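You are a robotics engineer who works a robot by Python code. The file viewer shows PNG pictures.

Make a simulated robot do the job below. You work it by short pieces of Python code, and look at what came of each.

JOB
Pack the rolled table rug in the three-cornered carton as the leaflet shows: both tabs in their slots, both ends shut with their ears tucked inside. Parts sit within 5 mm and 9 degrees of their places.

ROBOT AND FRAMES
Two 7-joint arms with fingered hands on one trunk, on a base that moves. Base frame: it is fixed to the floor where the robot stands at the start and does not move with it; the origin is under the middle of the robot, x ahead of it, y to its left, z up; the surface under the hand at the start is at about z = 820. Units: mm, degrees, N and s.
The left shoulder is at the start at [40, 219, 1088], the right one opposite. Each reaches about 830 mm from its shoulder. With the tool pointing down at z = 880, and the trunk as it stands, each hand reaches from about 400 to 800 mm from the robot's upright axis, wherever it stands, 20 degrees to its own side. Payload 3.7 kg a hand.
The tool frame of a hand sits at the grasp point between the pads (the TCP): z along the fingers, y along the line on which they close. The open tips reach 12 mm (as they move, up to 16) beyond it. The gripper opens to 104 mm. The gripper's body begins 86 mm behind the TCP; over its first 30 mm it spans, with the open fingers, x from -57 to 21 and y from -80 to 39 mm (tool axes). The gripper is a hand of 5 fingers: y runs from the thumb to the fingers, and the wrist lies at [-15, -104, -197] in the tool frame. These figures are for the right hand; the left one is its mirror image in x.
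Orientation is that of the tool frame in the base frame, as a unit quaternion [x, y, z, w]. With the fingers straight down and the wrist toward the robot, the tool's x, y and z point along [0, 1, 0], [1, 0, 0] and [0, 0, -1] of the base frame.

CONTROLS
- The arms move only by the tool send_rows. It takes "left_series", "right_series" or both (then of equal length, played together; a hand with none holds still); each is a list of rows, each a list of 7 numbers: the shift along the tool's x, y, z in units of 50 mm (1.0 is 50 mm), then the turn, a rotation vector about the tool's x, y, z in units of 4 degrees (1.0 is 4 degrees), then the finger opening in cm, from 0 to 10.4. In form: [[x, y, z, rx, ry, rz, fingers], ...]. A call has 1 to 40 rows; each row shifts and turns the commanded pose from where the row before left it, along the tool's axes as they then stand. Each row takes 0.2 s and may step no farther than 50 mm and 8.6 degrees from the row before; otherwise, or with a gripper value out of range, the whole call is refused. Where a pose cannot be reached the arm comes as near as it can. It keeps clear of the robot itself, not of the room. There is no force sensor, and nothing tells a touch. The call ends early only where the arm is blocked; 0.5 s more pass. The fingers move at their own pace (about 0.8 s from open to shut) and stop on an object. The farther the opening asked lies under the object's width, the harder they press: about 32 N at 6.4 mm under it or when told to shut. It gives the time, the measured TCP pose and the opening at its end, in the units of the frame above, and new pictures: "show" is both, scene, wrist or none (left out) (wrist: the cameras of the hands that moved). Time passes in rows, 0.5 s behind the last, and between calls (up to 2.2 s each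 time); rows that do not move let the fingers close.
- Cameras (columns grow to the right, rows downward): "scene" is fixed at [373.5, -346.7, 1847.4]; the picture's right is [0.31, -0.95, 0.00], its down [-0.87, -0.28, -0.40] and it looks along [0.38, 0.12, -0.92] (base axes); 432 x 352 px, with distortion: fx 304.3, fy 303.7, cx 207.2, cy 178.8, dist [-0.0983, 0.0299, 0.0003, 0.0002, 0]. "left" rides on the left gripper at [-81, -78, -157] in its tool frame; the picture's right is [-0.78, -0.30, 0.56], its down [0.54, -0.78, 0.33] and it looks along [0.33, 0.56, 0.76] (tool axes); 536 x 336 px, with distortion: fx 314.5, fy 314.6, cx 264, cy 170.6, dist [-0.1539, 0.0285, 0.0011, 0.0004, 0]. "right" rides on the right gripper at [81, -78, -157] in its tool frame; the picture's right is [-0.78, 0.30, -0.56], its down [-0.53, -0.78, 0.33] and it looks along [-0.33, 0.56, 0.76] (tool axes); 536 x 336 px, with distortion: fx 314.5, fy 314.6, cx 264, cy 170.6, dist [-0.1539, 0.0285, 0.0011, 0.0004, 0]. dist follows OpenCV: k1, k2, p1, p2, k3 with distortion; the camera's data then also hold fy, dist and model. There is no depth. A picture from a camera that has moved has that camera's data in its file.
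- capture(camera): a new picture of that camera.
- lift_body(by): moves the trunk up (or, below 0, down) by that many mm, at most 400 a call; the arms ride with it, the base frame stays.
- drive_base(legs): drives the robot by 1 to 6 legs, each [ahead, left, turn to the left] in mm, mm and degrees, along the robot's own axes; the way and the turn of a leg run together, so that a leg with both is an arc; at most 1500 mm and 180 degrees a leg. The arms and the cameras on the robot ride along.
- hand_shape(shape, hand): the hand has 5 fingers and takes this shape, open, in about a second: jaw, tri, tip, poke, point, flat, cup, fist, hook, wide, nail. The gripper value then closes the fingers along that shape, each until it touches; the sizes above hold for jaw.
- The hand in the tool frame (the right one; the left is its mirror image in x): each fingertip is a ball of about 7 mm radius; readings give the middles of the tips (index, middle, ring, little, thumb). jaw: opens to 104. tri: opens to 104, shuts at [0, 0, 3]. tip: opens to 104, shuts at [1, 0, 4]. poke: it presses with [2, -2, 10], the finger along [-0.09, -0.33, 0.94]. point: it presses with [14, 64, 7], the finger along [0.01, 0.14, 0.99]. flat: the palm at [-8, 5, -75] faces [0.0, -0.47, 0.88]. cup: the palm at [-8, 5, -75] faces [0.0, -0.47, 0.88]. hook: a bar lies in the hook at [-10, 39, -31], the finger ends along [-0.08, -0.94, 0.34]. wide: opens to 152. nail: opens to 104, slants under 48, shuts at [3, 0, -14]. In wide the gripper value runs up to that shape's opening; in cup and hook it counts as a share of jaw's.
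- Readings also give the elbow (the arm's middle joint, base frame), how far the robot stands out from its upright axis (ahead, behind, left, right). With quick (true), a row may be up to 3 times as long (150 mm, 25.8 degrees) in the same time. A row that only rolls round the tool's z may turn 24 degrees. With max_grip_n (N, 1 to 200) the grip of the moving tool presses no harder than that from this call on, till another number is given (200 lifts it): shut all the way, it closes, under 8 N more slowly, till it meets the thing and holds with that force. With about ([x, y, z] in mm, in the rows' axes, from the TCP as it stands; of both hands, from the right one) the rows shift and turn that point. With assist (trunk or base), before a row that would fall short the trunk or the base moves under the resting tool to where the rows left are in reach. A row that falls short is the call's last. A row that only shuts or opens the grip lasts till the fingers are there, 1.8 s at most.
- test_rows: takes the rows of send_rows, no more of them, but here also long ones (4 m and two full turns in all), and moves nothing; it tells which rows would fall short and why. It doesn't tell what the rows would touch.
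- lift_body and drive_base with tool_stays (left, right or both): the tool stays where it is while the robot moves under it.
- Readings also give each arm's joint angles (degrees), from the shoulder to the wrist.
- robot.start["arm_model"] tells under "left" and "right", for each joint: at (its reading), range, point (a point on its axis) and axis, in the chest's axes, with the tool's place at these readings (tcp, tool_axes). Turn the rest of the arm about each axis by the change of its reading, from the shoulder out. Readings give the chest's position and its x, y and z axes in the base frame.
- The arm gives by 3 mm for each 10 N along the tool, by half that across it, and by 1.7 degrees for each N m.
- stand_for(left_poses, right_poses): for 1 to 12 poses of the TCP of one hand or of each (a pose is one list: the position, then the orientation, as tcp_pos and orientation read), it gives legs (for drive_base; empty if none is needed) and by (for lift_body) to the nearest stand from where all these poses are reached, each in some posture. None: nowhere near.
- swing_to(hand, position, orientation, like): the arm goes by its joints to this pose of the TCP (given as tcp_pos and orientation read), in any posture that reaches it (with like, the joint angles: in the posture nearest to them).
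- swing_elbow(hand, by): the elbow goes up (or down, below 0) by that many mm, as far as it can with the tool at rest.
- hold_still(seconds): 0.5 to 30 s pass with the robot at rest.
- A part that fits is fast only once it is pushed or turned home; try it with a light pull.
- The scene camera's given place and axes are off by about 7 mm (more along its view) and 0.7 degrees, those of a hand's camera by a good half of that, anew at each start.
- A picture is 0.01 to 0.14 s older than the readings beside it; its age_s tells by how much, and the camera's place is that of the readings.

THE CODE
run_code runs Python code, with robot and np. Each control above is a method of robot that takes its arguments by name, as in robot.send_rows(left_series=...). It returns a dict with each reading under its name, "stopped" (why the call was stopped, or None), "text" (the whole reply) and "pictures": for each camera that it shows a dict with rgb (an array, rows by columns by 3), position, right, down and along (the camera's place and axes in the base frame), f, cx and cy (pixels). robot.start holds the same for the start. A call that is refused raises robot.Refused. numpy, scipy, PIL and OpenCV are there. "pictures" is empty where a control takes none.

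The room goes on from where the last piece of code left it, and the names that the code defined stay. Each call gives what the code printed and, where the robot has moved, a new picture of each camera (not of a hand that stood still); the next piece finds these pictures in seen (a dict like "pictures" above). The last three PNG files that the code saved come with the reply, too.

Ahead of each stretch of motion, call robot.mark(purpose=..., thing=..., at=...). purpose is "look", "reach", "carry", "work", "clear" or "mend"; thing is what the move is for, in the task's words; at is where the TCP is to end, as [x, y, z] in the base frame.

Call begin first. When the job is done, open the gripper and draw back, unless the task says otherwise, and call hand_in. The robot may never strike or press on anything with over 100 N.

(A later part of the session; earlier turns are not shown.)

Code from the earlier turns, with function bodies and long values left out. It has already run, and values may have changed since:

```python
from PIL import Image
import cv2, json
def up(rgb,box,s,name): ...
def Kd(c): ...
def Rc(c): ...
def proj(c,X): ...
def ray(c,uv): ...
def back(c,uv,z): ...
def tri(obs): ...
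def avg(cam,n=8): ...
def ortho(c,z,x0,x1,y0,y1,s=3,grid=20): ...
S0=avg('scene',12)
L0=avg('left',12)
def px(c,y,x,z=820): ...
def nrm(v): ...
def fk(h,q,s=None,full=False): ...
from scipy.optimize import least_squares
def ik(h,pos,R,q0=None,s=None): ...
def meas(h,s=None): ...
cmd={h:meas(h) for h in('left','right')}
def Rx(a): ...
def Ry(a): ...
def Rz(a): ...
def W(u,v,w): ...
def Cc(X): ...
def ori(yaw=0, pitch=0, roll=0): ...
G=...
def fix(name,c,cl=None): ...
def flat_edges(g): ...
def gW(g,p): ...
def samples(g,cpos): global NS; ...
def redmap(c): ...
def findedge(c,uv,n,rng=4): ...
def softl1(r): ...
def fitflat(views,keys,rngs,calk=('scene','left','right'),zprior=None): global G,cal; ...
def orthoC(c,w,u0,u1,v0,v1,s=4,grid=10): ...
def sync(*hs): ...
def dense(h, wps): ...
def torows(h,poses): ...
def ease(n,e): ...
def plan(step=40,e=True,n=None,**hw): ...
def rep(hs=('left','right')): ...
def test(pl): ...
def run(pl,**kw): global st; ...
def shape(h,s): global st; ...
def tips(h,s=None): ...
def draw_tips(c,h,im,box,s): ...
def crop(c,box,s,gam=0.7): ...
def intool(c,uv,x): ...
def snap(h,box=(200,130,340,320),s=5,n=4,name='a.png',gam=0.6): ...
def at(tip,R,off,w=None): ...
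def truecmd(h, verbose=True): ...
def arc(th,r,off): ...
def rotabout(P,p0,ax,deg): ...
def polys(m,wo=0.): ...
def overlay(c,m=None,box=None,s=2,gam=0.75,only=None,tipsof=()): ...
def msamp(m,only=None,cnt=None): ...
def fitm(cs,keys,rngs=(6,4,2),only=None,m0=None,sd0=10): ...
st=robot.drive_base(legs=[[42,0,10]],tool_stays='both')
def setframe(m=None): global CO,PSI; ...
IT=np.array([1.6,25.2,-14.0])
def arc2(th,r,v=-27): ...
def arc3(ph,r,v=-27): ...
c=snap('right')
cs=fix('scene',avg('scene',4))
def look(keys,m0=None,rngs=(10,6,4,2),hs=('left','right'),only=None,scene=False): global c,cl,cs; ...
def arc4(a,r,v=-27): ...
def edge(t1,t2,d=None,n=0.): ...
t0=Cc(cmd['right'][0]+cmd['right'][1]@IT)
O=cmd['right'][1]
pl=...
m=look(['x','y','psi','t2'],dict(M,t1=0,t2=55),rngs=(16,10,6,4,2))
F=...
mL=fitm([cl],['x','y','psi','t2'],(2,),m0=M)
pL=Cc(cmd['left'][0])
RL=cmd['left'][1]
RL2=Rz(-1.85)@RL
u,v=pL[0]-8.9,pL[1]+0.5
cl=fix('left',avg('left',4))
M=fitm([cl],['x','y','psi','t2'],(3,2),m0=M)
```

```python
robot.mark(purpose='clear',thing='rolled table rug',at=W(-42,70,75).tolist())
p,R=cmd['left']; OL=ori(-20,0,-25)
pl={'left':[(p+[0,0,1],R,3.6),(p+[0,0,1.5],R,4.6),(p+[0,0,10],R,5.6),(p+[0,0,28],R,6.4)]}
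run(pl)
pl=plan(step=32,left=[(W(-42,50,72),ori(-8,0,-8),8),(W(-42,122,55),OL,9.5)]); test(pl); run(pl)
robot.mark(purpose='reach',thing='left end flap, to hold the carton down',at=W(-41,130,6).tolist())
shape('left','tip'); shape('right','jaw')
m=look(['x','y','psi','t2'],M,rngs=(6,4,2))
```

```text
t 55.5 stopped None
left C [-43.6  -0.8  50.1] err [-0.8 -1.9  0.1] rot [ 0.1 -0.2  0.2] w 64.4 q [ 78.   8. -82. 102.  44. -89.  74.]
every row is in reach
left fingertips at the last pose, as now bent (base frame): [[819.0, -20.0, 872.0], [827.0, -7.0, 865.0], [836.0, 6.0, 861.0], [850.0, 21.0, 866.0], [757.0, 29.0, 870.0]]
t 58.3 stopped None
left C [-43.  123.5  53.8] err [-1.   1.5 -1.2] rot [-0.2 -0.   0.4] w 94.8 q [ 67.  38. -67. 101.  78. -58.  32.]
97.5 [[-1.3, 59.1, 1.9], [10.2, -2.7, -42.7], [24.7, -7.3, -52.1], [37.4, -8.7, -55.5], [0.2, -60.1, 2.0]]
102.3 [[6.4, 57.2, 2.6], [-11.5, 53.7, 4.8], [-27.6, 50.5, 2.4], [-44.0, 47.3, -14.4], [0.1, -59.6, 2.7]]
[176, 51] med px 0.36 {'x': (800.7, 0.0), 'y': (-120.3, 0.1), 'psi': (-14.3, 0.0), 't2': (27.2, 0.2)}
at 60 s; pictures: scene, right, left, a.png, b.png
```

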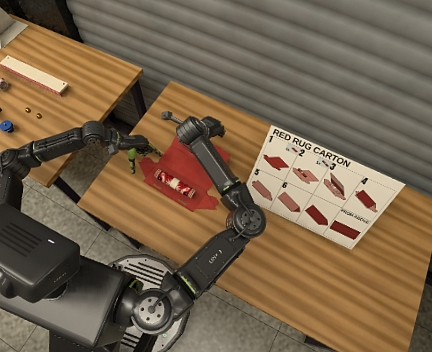

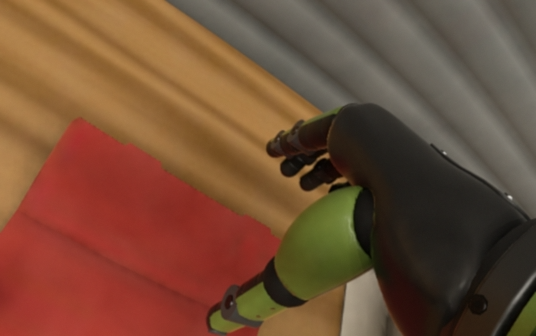

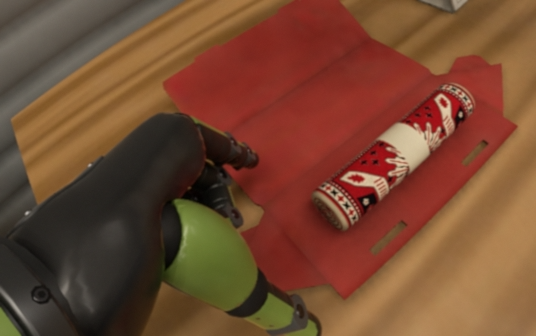

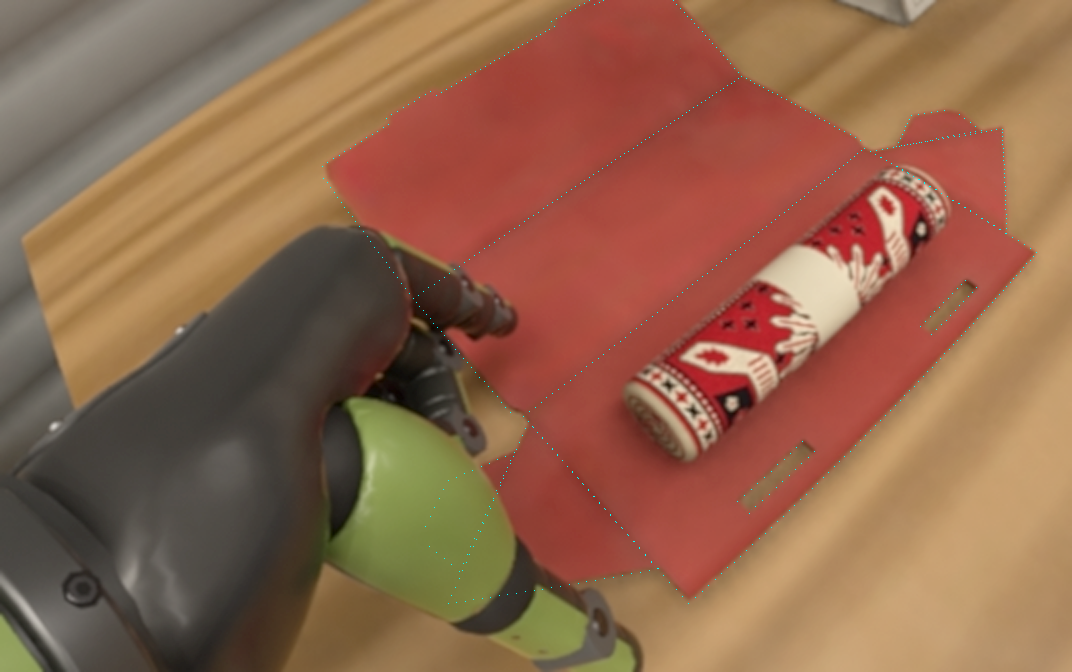

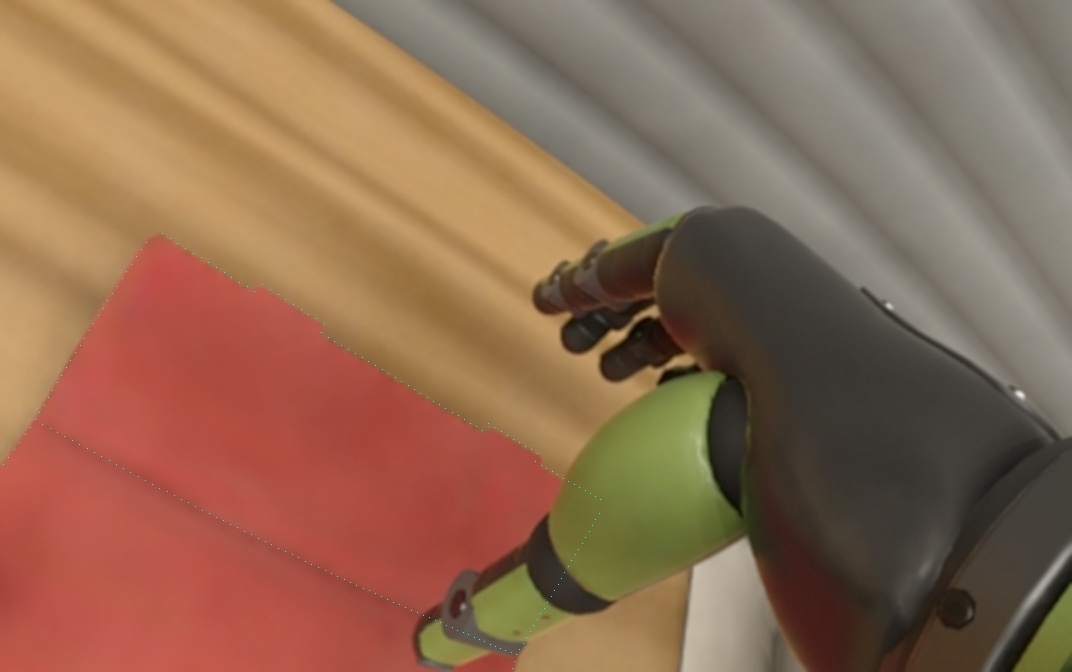

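```python
M=fitm([cl],['x','y','psi','t2'],(2,),m0=m); setframe()
for h in('left','right'): cmd[h]=(truecmd(h),cmd[h][1])
OL=ori(-20,0,-25); LT=np.array([0,0,3.5]); JT=np.array([-2.5,32,4.])
OR=ori(0,-12)
pl=plan(step=22,n=8,left=[at((-39,131.5,25),OL,LT,2.6),at((-39,131.5,12),OL,LT,2.6)],right=[at((178,5,75),ori(0,-8),JT,5.6),at((181,19,26),OR,JT,5.0)])
pl['left']+=[at((-39,131.5,w),OL,LT,2.6) for w in(8,4,1)]
pl['right']+=[at((u,19,22),OR,JT,5.0) for u in(179,176,174)]
test(pl); run(pl,max_grip_n=30); print(st['right_fingertips'],Cc(tips('right')).round(1),Cc(tips('left'))[[0,4]].round(1))
m=look(['x','y','psi','t1','t2'],M,rngs=(6,4,2))
```

```text
[176] med px 0.22 {'x': (800.8, 0.0), 'y': (-120.8, 0.1), 'psi': (-14.4, 0.0), 't2': (26.9, 0.1)}
left true cmd [-42.1 121.8  55. ] mine [-41.8 121.9  55. ] meas [-42.7 123.   54.2]
right true cmd [124.5 -20.7 115.2] mine [124.  -20.4 114.8] meas [124.8 -21.5 113.3]
every row is in reach
left fingertips at the last pose, as now bent (base frame): [[843.0, -15.0, 819.0], [810.0, 43.0, 861.0], [817.0, 60.0, 861.0], [822.0, 71.0, 862.0], [747.0, 51.0, 820.0]]
right fingertips at the last pose, as now bent (base frame): [[1001.0, -144.0, 835.0], [993.0, -159.0, 834.0], [985.0, -175.0, 838.0], [981.0, -191.0, 854.0], [889.0, -120.0, 861.0]]
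t 62.9 stopped None
left C [-34.  133.5  16.2] err [ 4.5  0.6 12. ] rot [-0.6 -1.   0.5] w 20.6 q [ 63.  39. -68.  98.  78. -52.  26.]
right C [142.3  22.   32.3] err [-1.2  0.5 -0.3] rot [-0.2  0.2 -0.2] w 50.0 q [  81.   16.  -76.   59. -124.   81. -124.]
[[6.0, 32.4, 3.9], [-11.0, 32.3, 4.2], [-26.7, 33.0, 0.6], [-43.4, 35.1, -12.2], [0.9, -33.0, 2.9]] [[173.2  27.9  21.6]
 [173.   10.9  21.4]
 [174.4  -4.8  24.8]
 [179.1 -21.5  37. ]
 [109.5  23.   36.4]] [[-21.4 126.3  14.1]
 [-48.1 134.4  15.6]]
[149, 36] med px 0.34 {'x': (800.3, 0.0), 'y': (-121.0, 0.1), 'psi': (-14.5, 0.0), 't1': (-0.6, 0.1), 't2': (31.1, 0.3)}
at 63 s; pictures: scene, right, left, a.png, b.png
```

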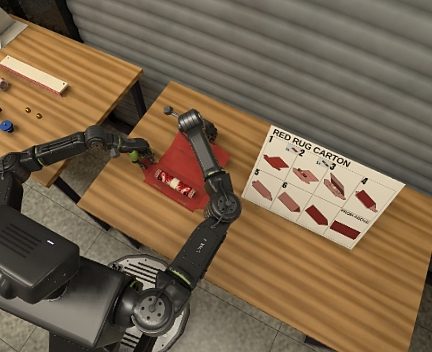

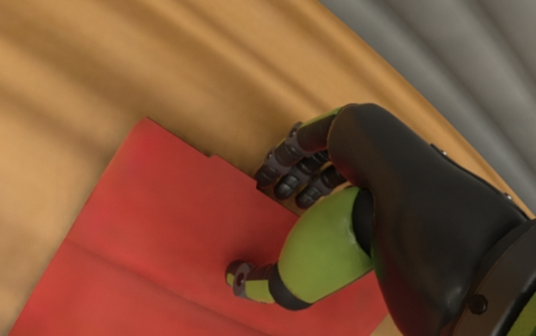

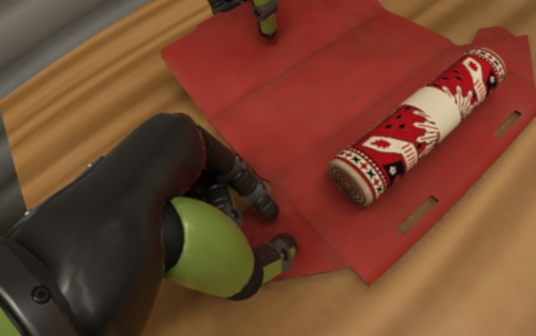

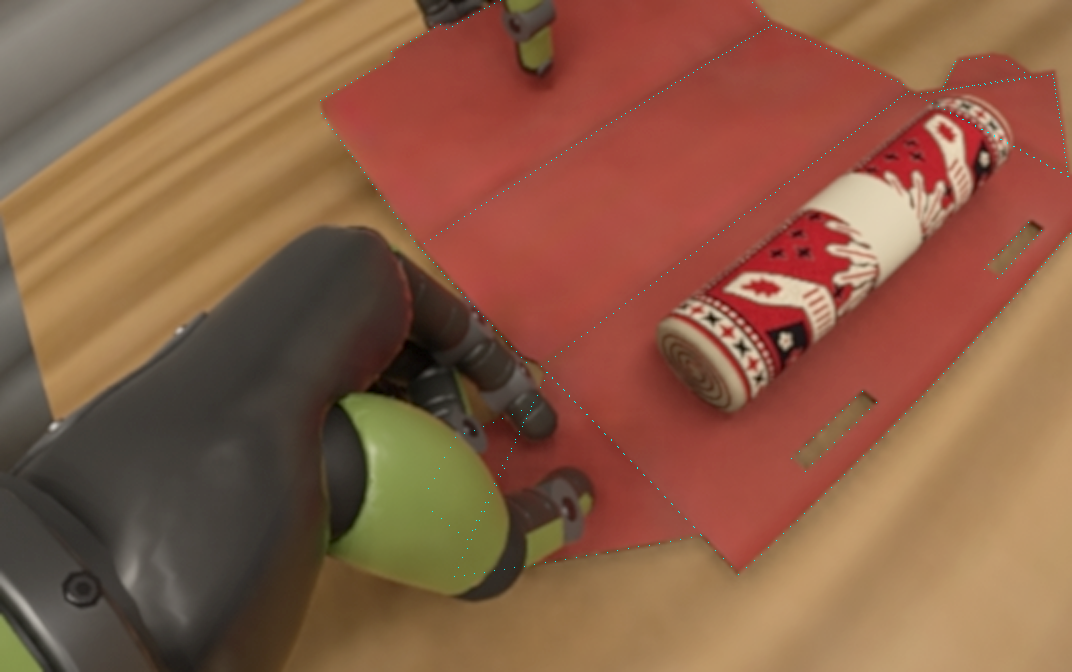

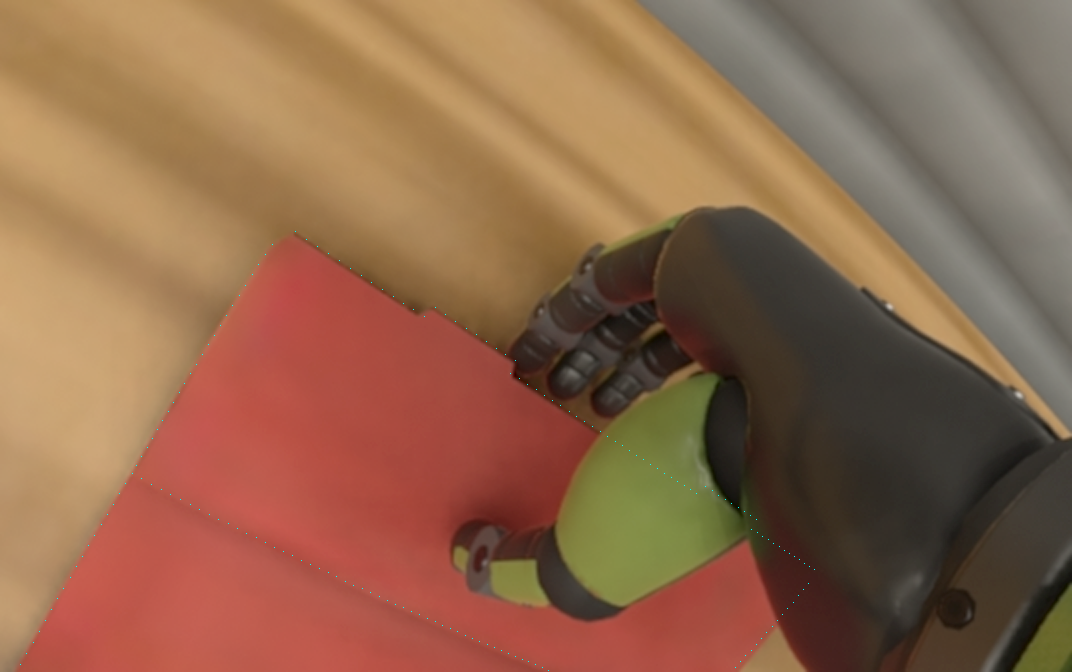

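```python
mz=fitm([cl],['x','y','psi','t2','z','roll','pitch'],(3,2),m0=dict(m,t1=0))
print(st['left_fingertips'],st['left_elbow'],st['chest position'],st['trunk travel left (down, up)'])
print(Cc(tips('left')).round(1)); truecmd('left')
print(Cc(fk('left',st['left_joint angles'])[0]))
box=np.array((190,140,340,310)); im=overlay(cl,mz,box,6,0.55,tipsof=['left']); Image.fromarray(im).save('a.png')
up(cs['rgb'],(60,110,220,220),7,'b.png')
```

```text
[146] med px 0.12 {'x': (800.3, 0.0), 'y': (-121.0, 0.1), 'psi': (-14.6, 0.0), 't2': (28.6, 0.6), 'z': (818.4, 0.3), 'roll': (-0.3, 0.1), 'pitch': (0.0, 0.1)}
[[-1.3, 14.2, 3.2], [8.3, -4.0, -46.7], [25.2, -7.4, -55.2], [36.6, -8.1, -62.2], [-3.3, -13.6, 1.9]] [580.0, 384.7, 976.5] [302.9, -17.4, 1089.1] [-326.0, 146.0]
[[-21.4 126.3  14.1]
 [-29.4 160.9  54.8]
 [-26.3 179.8  55.3]
 [-22.5 192.6  56.7]
 [-48.1 134.4  15.6]]
left true cmd [-38.4 133.6   4. ] mine [-38.5 132.9   4.2] meas [-34.  133.5  16.2]
[-37.2896013  132.41747404  17.76873605]
at 63 s; pictures: scene, a.png, b.png
```

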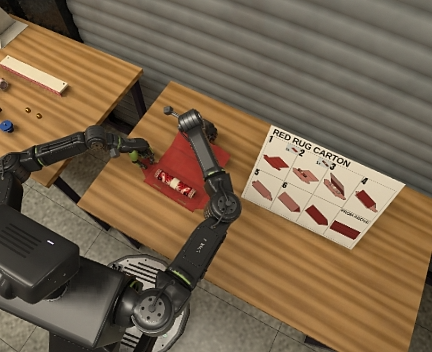

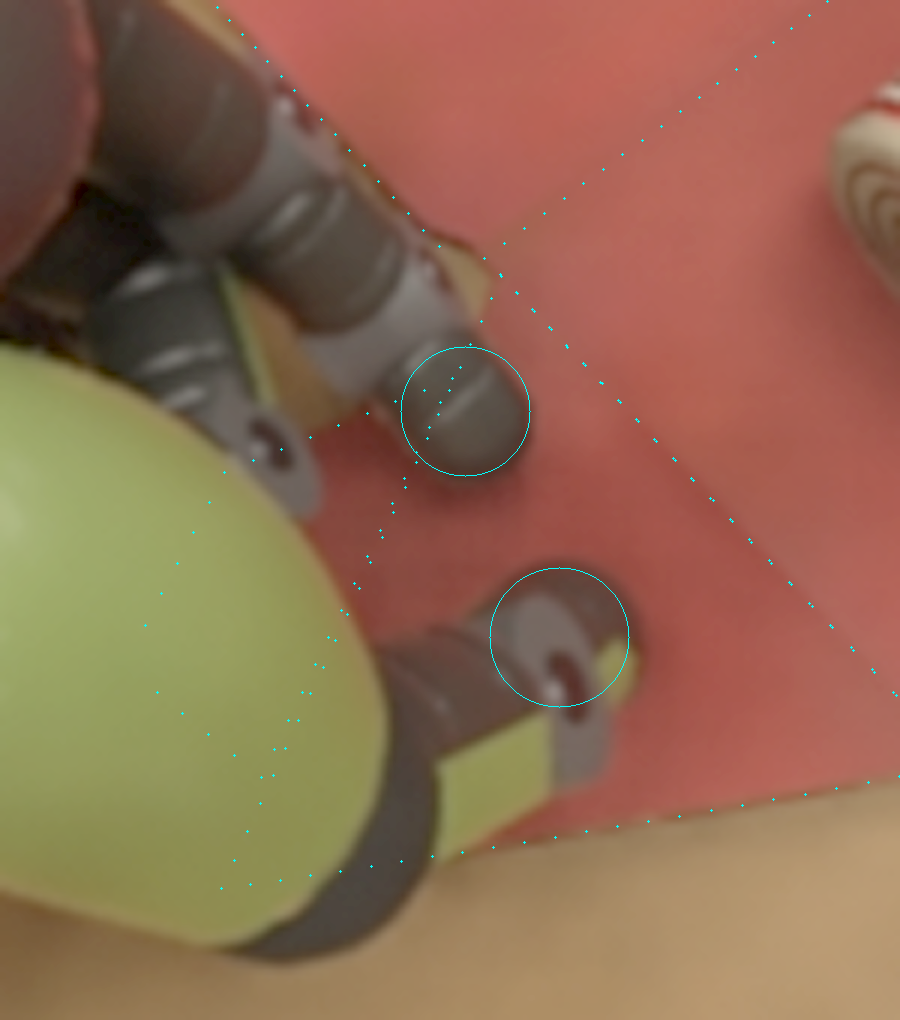

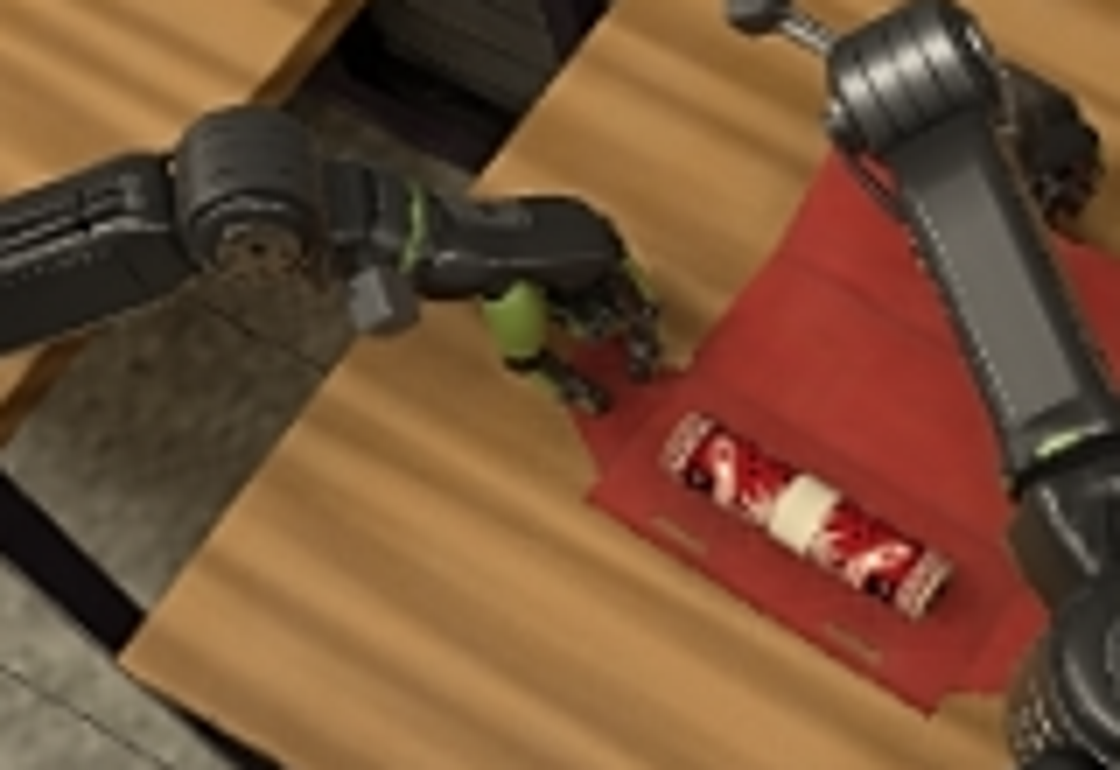

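```python
M=fitm([cl],['x','y','psi','t2'],(2,),m0=dict(m,t1=0,z=818.3)); setframe()
p,R=meas('right'); print('DIP',intool(c,[269,153],14).round(1),'PIP',intool(c,[294,131],14).round(1))
mr=fitm([c],['x','y','psi','t2'],(2,),m0=M,sd0=2)
print(((polys(M)['lid'][[6,7]]-p)@R).round(1),((polys(mr)['lid'][[6,7]]-p)@R).round(1))
Image.fromarray(overlay(c,mr,(215,110,345,230),8,0.55,tipsof=['right'])).save('a.png')
```

```text
[140] med px 0.21 {'x': (800.3, 0.0), 'y': (-121.1, 0.1), 'psi': (-14.6, 0.0), 't2': (29.0, 0.3)}
DIP [14.  43.2 -7.8] PIP [ 14.   49.2 -31.3]
[32] med px 0.13 {'x': (799.6, 0.2), 'y': (-120.3, 0.2), 'psi': (-14.7, 0.1), 't2': (30.1, 0.4)}
[[-62.8  13.8 -12.8]
 [ 17.2  13.7 -13. ]] [[-62.5  11.7 -13.8]
 [ 17.5  11.7 -14.1]]
at 63 s; pictures: a.png
```

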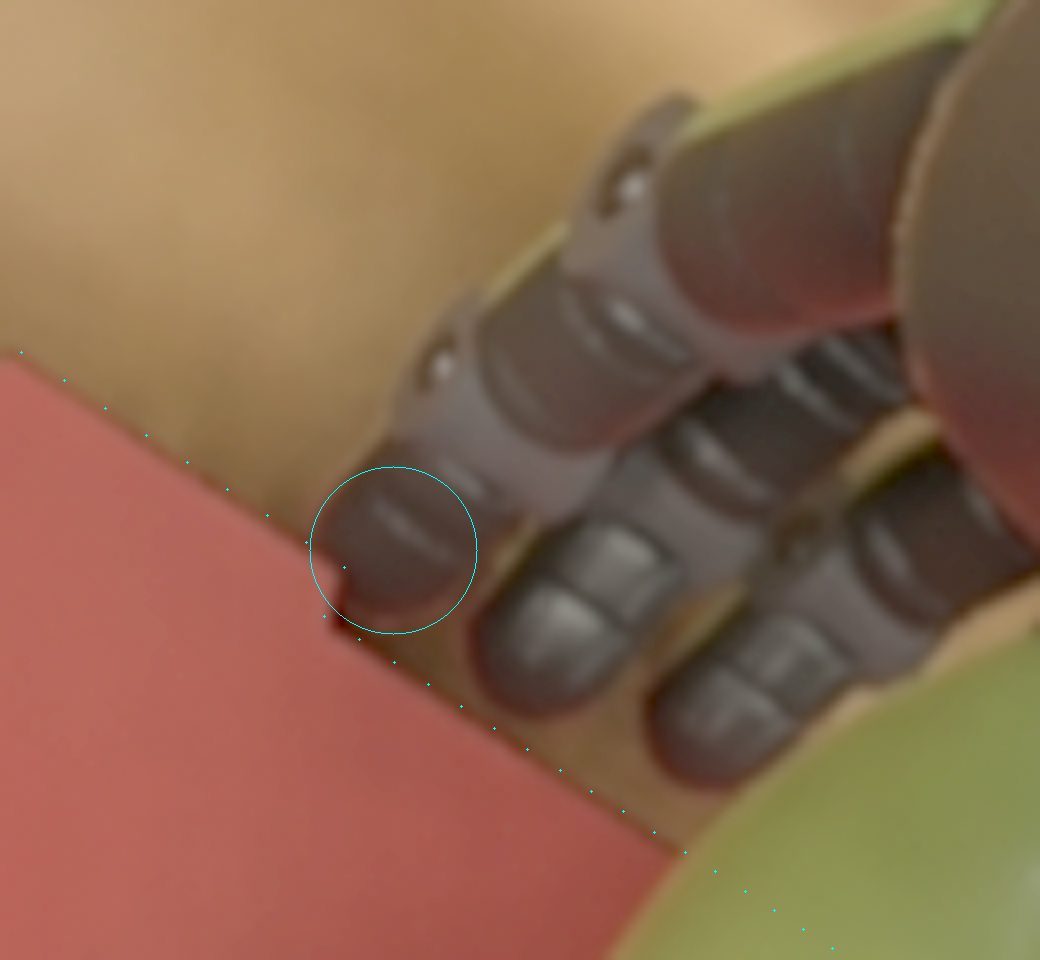

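```python
robot.mark(purpose='work',thing='long wall of the carton, folded up over the rug',at=W(-75,22,95).tolist())
def P2(t1,t2,d,n,p,v=19,w=5.0,off=JT):
    q=edge(t1,t2,d,n); return at((q[0],v,q[1]),ori(0,p),off,w)
print(edge(0,29,69,11),Cc(cmd['right'][0]+cmd['right'][1]@JT))
pl=plan(step=13,right=[P2(0,29,70,11,-12),P2(7,33,69,8.5,-12),P2(20,40,67,8.5,-10),P2(40,53,63.5,8.5,-6),P2(60,66,60,8.5,-2)])
print(len(pl['right'])); test(pl); run(pl); rep(['left'])
m=look(['x','y','psi','t1','t2'],dict(M,t1=60,t2=66),rngs=(14,10,6,4,2))
```

```text
[151.18166562  24.83104702] [174.37625703  19.84962501  21.49861919]
18
every row is in reach
right fingertips at the last pose, as now bent (base frame): [[821.0, -98.0, 947.0], [817.0, -114.0, 947.0], [814.0, -130.0, 951.0], [812.0, -146.0, 963.0], [757.0, -87.0, 950.0]]
t 67.0 stopped None
right C [-19.6  23.5 135.2] err [-2.1  2.   1.5] rot [ 0.   0.1 -0.5] w 49.9 q [  91.   27.  -79.  109. -121.  102.  -90.]
left C [-34.8 131.6  16.4] err [ 3.7 -1.5 12.7] rot [-0.5 -0.7  0.5] w 29.6 q [ 63.  38. -68.  97.  78. -52.  26.]
[21, 24] med px 0.44 {'x': (804.9, 0.2), 'y': (-117.8, 0.1), 'psi': (-13.2, 0.1), 't1': (67.1, 0.5), 't2': (67.9, 0.6)}
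at 67 s; pictures: scene, right, left, a.png, b.png
```

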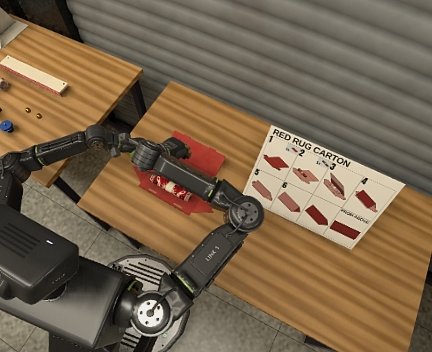

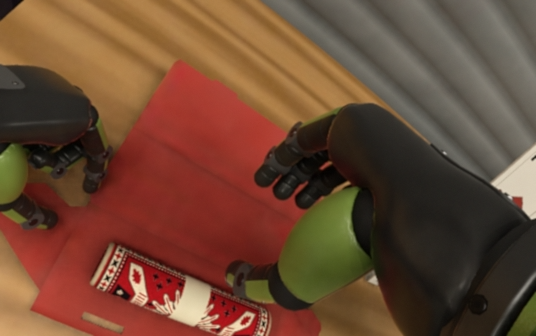

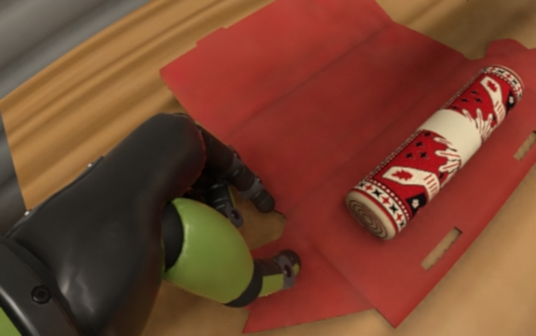

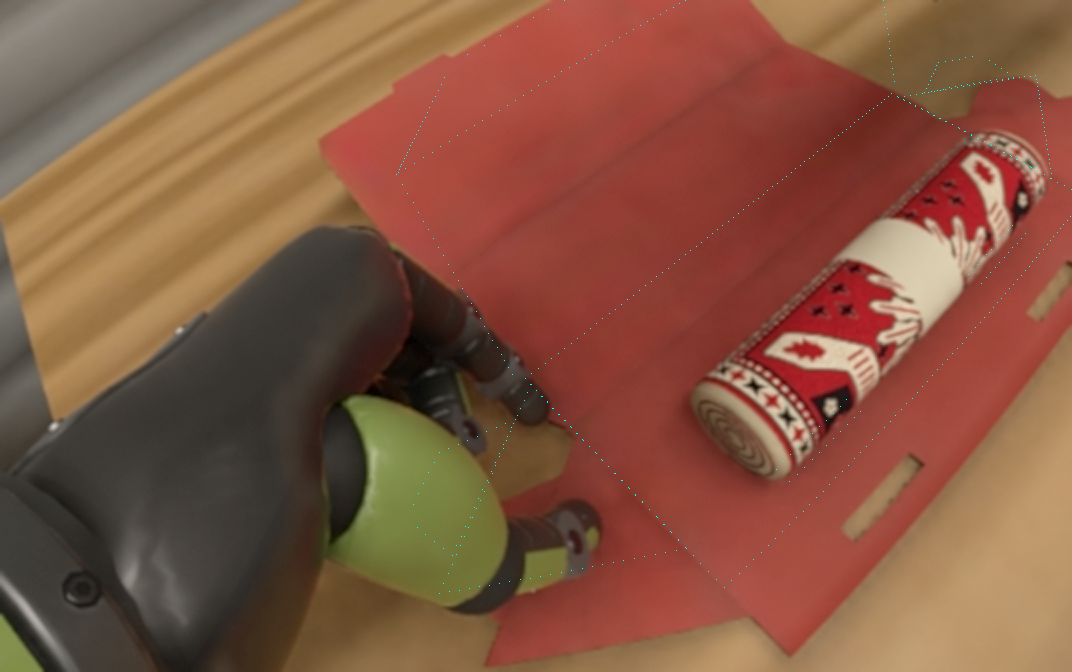

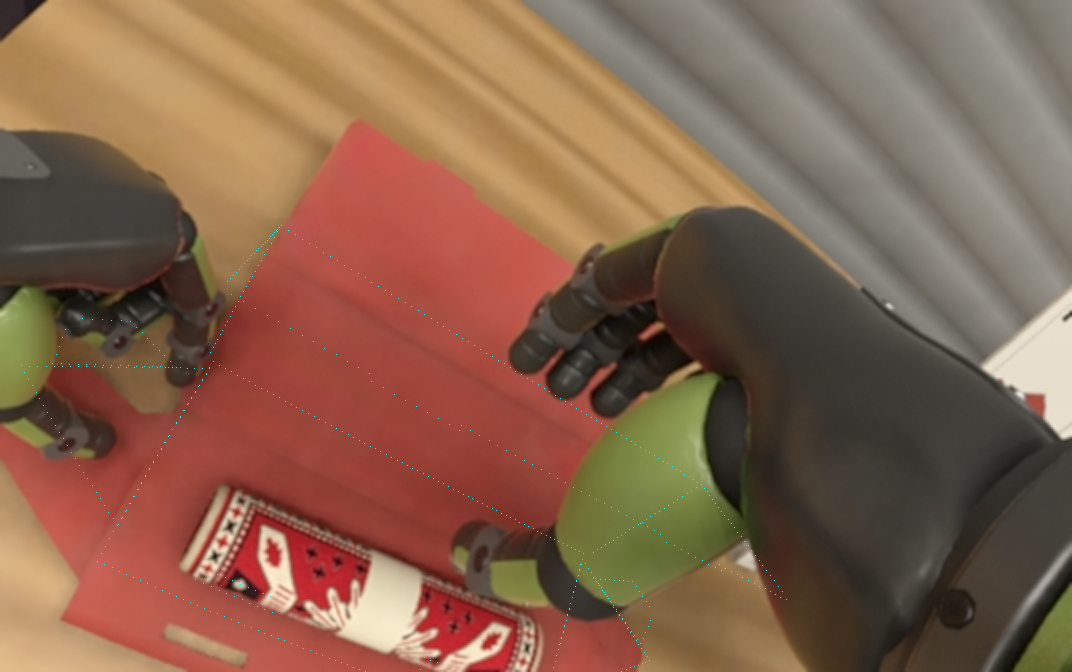

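```python
m0=dict(M,t1=8,t2=30); o=W(-31,0,0); m0['x'],m0['y']=o[:2]
m=fitm([cl,c],['x','y','psi'],(14,10,6,4),m0=m0,only=['base','slotL','slotR','flapL','flapR'])
m=fitm([cl,c],['x','y','psi','t1','t2'],(14,10,6,4,2),m0=m)
Image.fromarray(overlay(cl,m)).save('a.png');Image.fromarray(overlay(c,m)).save('b.png')
print(Cc([m['x'],m['y'],m['z']]))
Mold=M; M=m; setframe(); print(Cc(tips('left'))[[0,4]].round(1))
Image.fromarray(orthoC(cl,19,-90,10,-120,100,5)).save('c.png')
```

```text
[34, 25] med px 1.05 {'x': (772.4, 0.2), 'y': (-105.3, 0.2), 'psi': (-19.1, 0.1)}
[30, 39] med px 0.67 {'x': (775.5, 0.1), 'y': (-97.3, 0.2), 'psi': (-19.3, 0.1), 't1': (5.5, 0.4), 't2': (60.8, 0.4)}
[-29.8876475   16.76292725   0.        ]
[[  5.  107.5  13.3]
 [-36.  117.3  14.5]]
at 67 s; pictures: a.png, b.png, c.png
```

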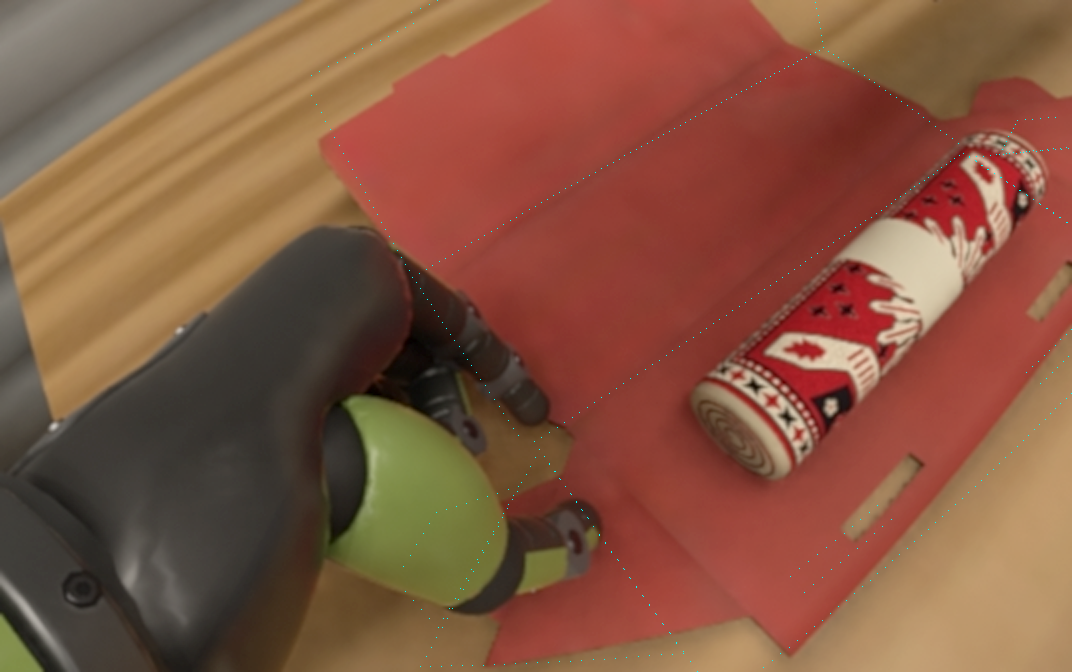

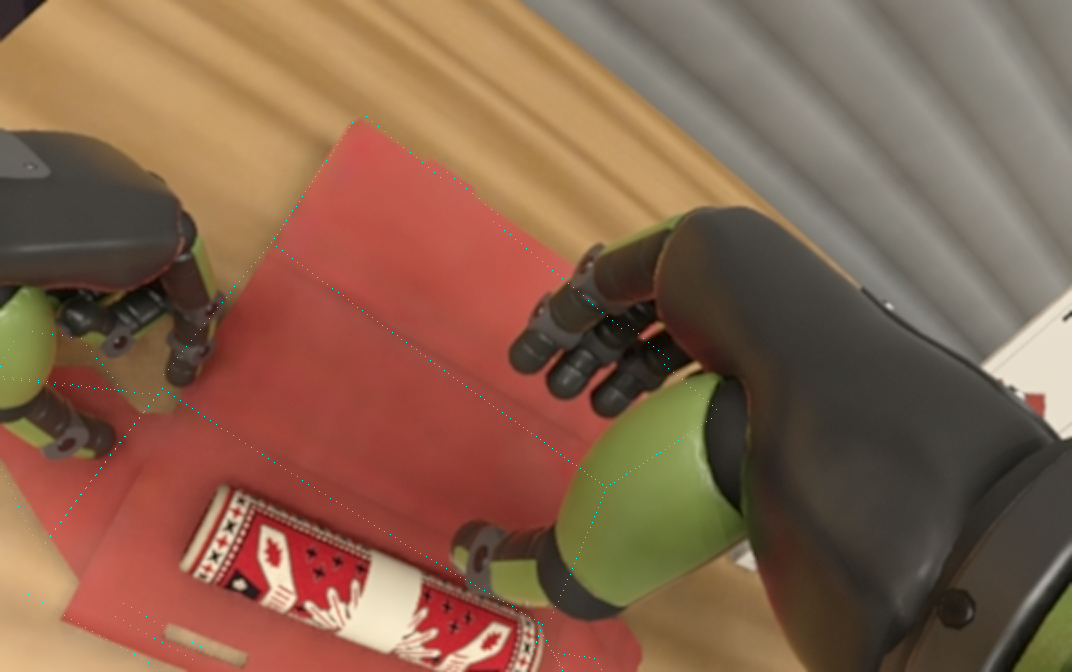

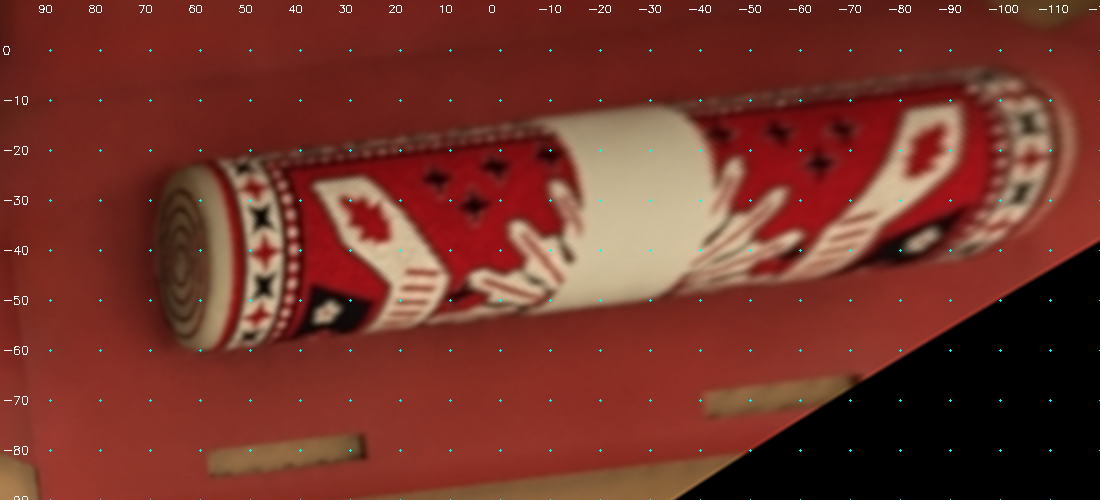

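```python
def fitpts(obs,keys,m0):
    def f(x):
        mm=dict(m0); mm.update(zip(keys,x)); P=polys(mm)
        return np.concatenate([proj(c,P[k][i])[0]-np.array(uv) for c,k,i,uv in obs]+[(x-np.array([m0[k] for k in keys]))/100])
    r=least_squares(f,[m0[k] for k in keys]); m=dict(m0); m.update(zip(keys,map(float,r.x))); print({k:round(m[k],1) for k in keys},r.fun[:-len(keys)].round(1)); return m
h2=lambda x,y:(x/2-.25,y/2-.25)
obs=[(cl,'base',1,h2(791,654)),(cl,'flapL',1,h2(486,665)),(cl,'flapL',0,h2(752,618)),(cl,'lid',11,h2(320,143)),(cl,'wall',2,h2(786,43)),(cl,'wall',0,h2(942,120)),(c,'base',1,h2(63,618)),(c,'lid',11,h2(360,120)),(c,'wall',3,h2(272,250))]
m=fitpts(obs,['x','y','psi','t1','t2','roll','pitch','z'],Mold)
m=fitm([cl,c],['x','y','psi','t1','t2','roll','pitch','z'],(6,4,2),m0=m)
Image.fromarray(overlay(cl,m)).save('a.png');Image.fromarray(overlay(c,m)).save('b.png')
M=m; setframe(); print(Cc(tips('left'))[[0,4]].round(1))
Image.fromarray(orthoC(cl,19,-90,10,-120,100,5)).save('c.png')
```

```text
{'x': 779.4, 'y': -111.7, 'psi': -12.2, 't1': -12.8, 't2': 13.0, 'roll': 3.9, 'pitch': -12.6, 'z': 826.0} [-1.1  2.2 -0.3  0.4 -0.3 -0.8  0.   0.1  1.3  0.5 -2.5 -1.6  1.3  2.4
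  1.8  1.2 -0.1 -0.7]
[142, 93] med px 0.28 {'x': (781.5, 0.0), 'y': (-109.8, 0.1), 'psi': (-12.6, 0.0), 't1': (0.9, 0.5), 't2': (24.9, 0.6), 'roll': (0.2, 0.1), 'pitch': (0.2, 0.3), 'z': (819.0, 0.2)}
[[  8.9 117.1  12.6]
 [-30.6 131.7  13.9]]
at 67 s; pictures: a.png, b.png, c.png
```

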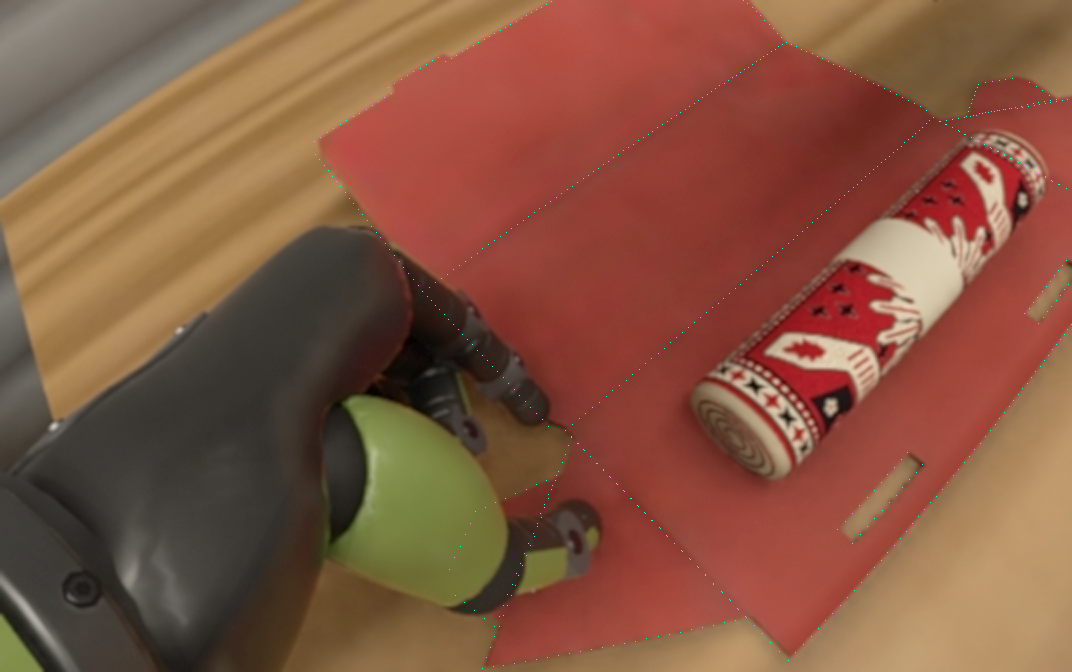

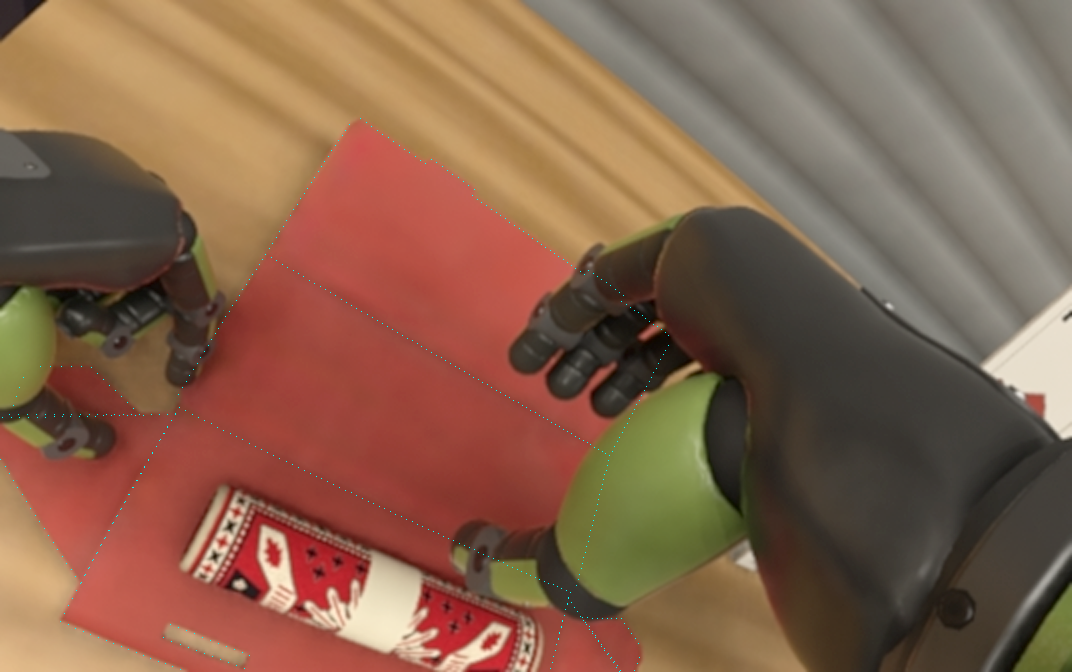

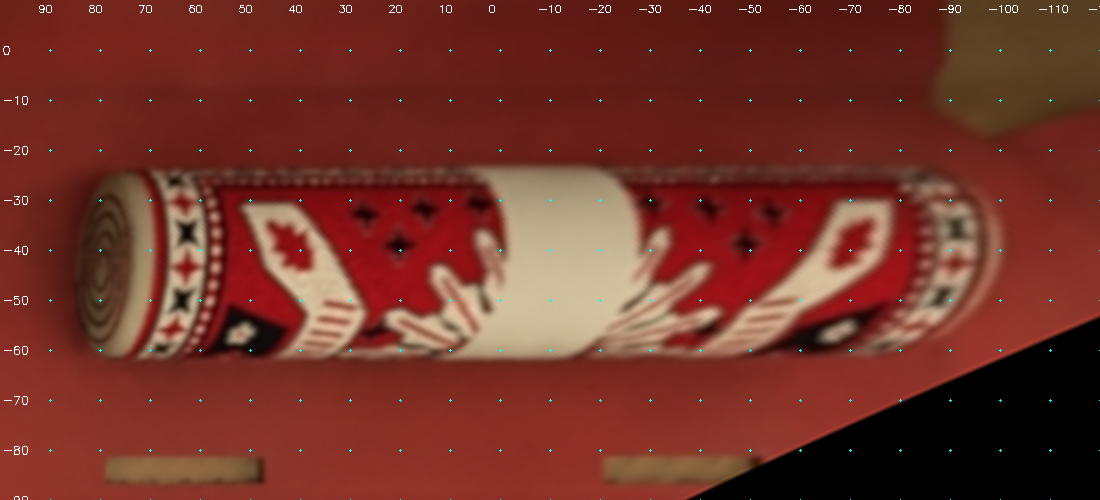

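```python
print(tri([(fix('scene',S0),np.array([143,70])),(fix('left',L0),np.array([231,40]))]))
print(tri([(fix('scene',S0),np.array([171,81])),(fix('left',L0),np.array([276,6]))]))
print(st['left_elbow'],st['left_joint angles'],st['left_fingertips'],st['right_fingertips'])
p,R,pts=fk('left',st['left_joint angles'],full=True); print(np.round(pts))
a=crop(cs,(0,90,200,240),6,0.7)
for q in pts[2:]:
    uv=(proj(cs,q)[0]+.5-[0,90])*6; cv2.circle(a,(int(uv[0]),int(uv[1])),4,(0,255,255),-1)
Image.fromarray(a).save('a.png')
Image.fromarray(overlay(c,M,(0,120,130,260),8,0.55,tipsof=['left'])).save('b.png')
```

```text
(array([1250.90352   ,  237.28162444,  807.35118704]), [array([-0.4, -0.4]), array([0.9, 0. ])])
(array([1220.55226649,   86.69069456,  816.88293222]), [array([-0.2, -0.3]), array([0.6, 0.1])])
[575.8, 383.7, 982.5] [63.1, 38.2, -68.5, 97.1, 77.7, -52.4, 26.4] [[0.1, 20.3, 3.7], [8.3, -4.0, -46.7], [25.6, -7.3, -55.9], [36.6, -8.1, -62.2], [-1.4, -21.8, 2.4]] [[6.0, 32.4, 3.9], [-11.0, 32.3, 4.2], [-26.7, 33.0, 0.6], [-42.1, 35.1, -12.1], [0.9, -33.0, 2.9]]
[[ 341.  133. 1094.]
 [ 341.  201. 1094.]
 [ 408.  260. 1060.]
 [ 578.  381.  983.]
 [ 649.  316.  987.]
 [ 764.  156. 1009.]
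 [ 782.  121.  969.]]
at 67 s; pictures: a.png, b.png
```

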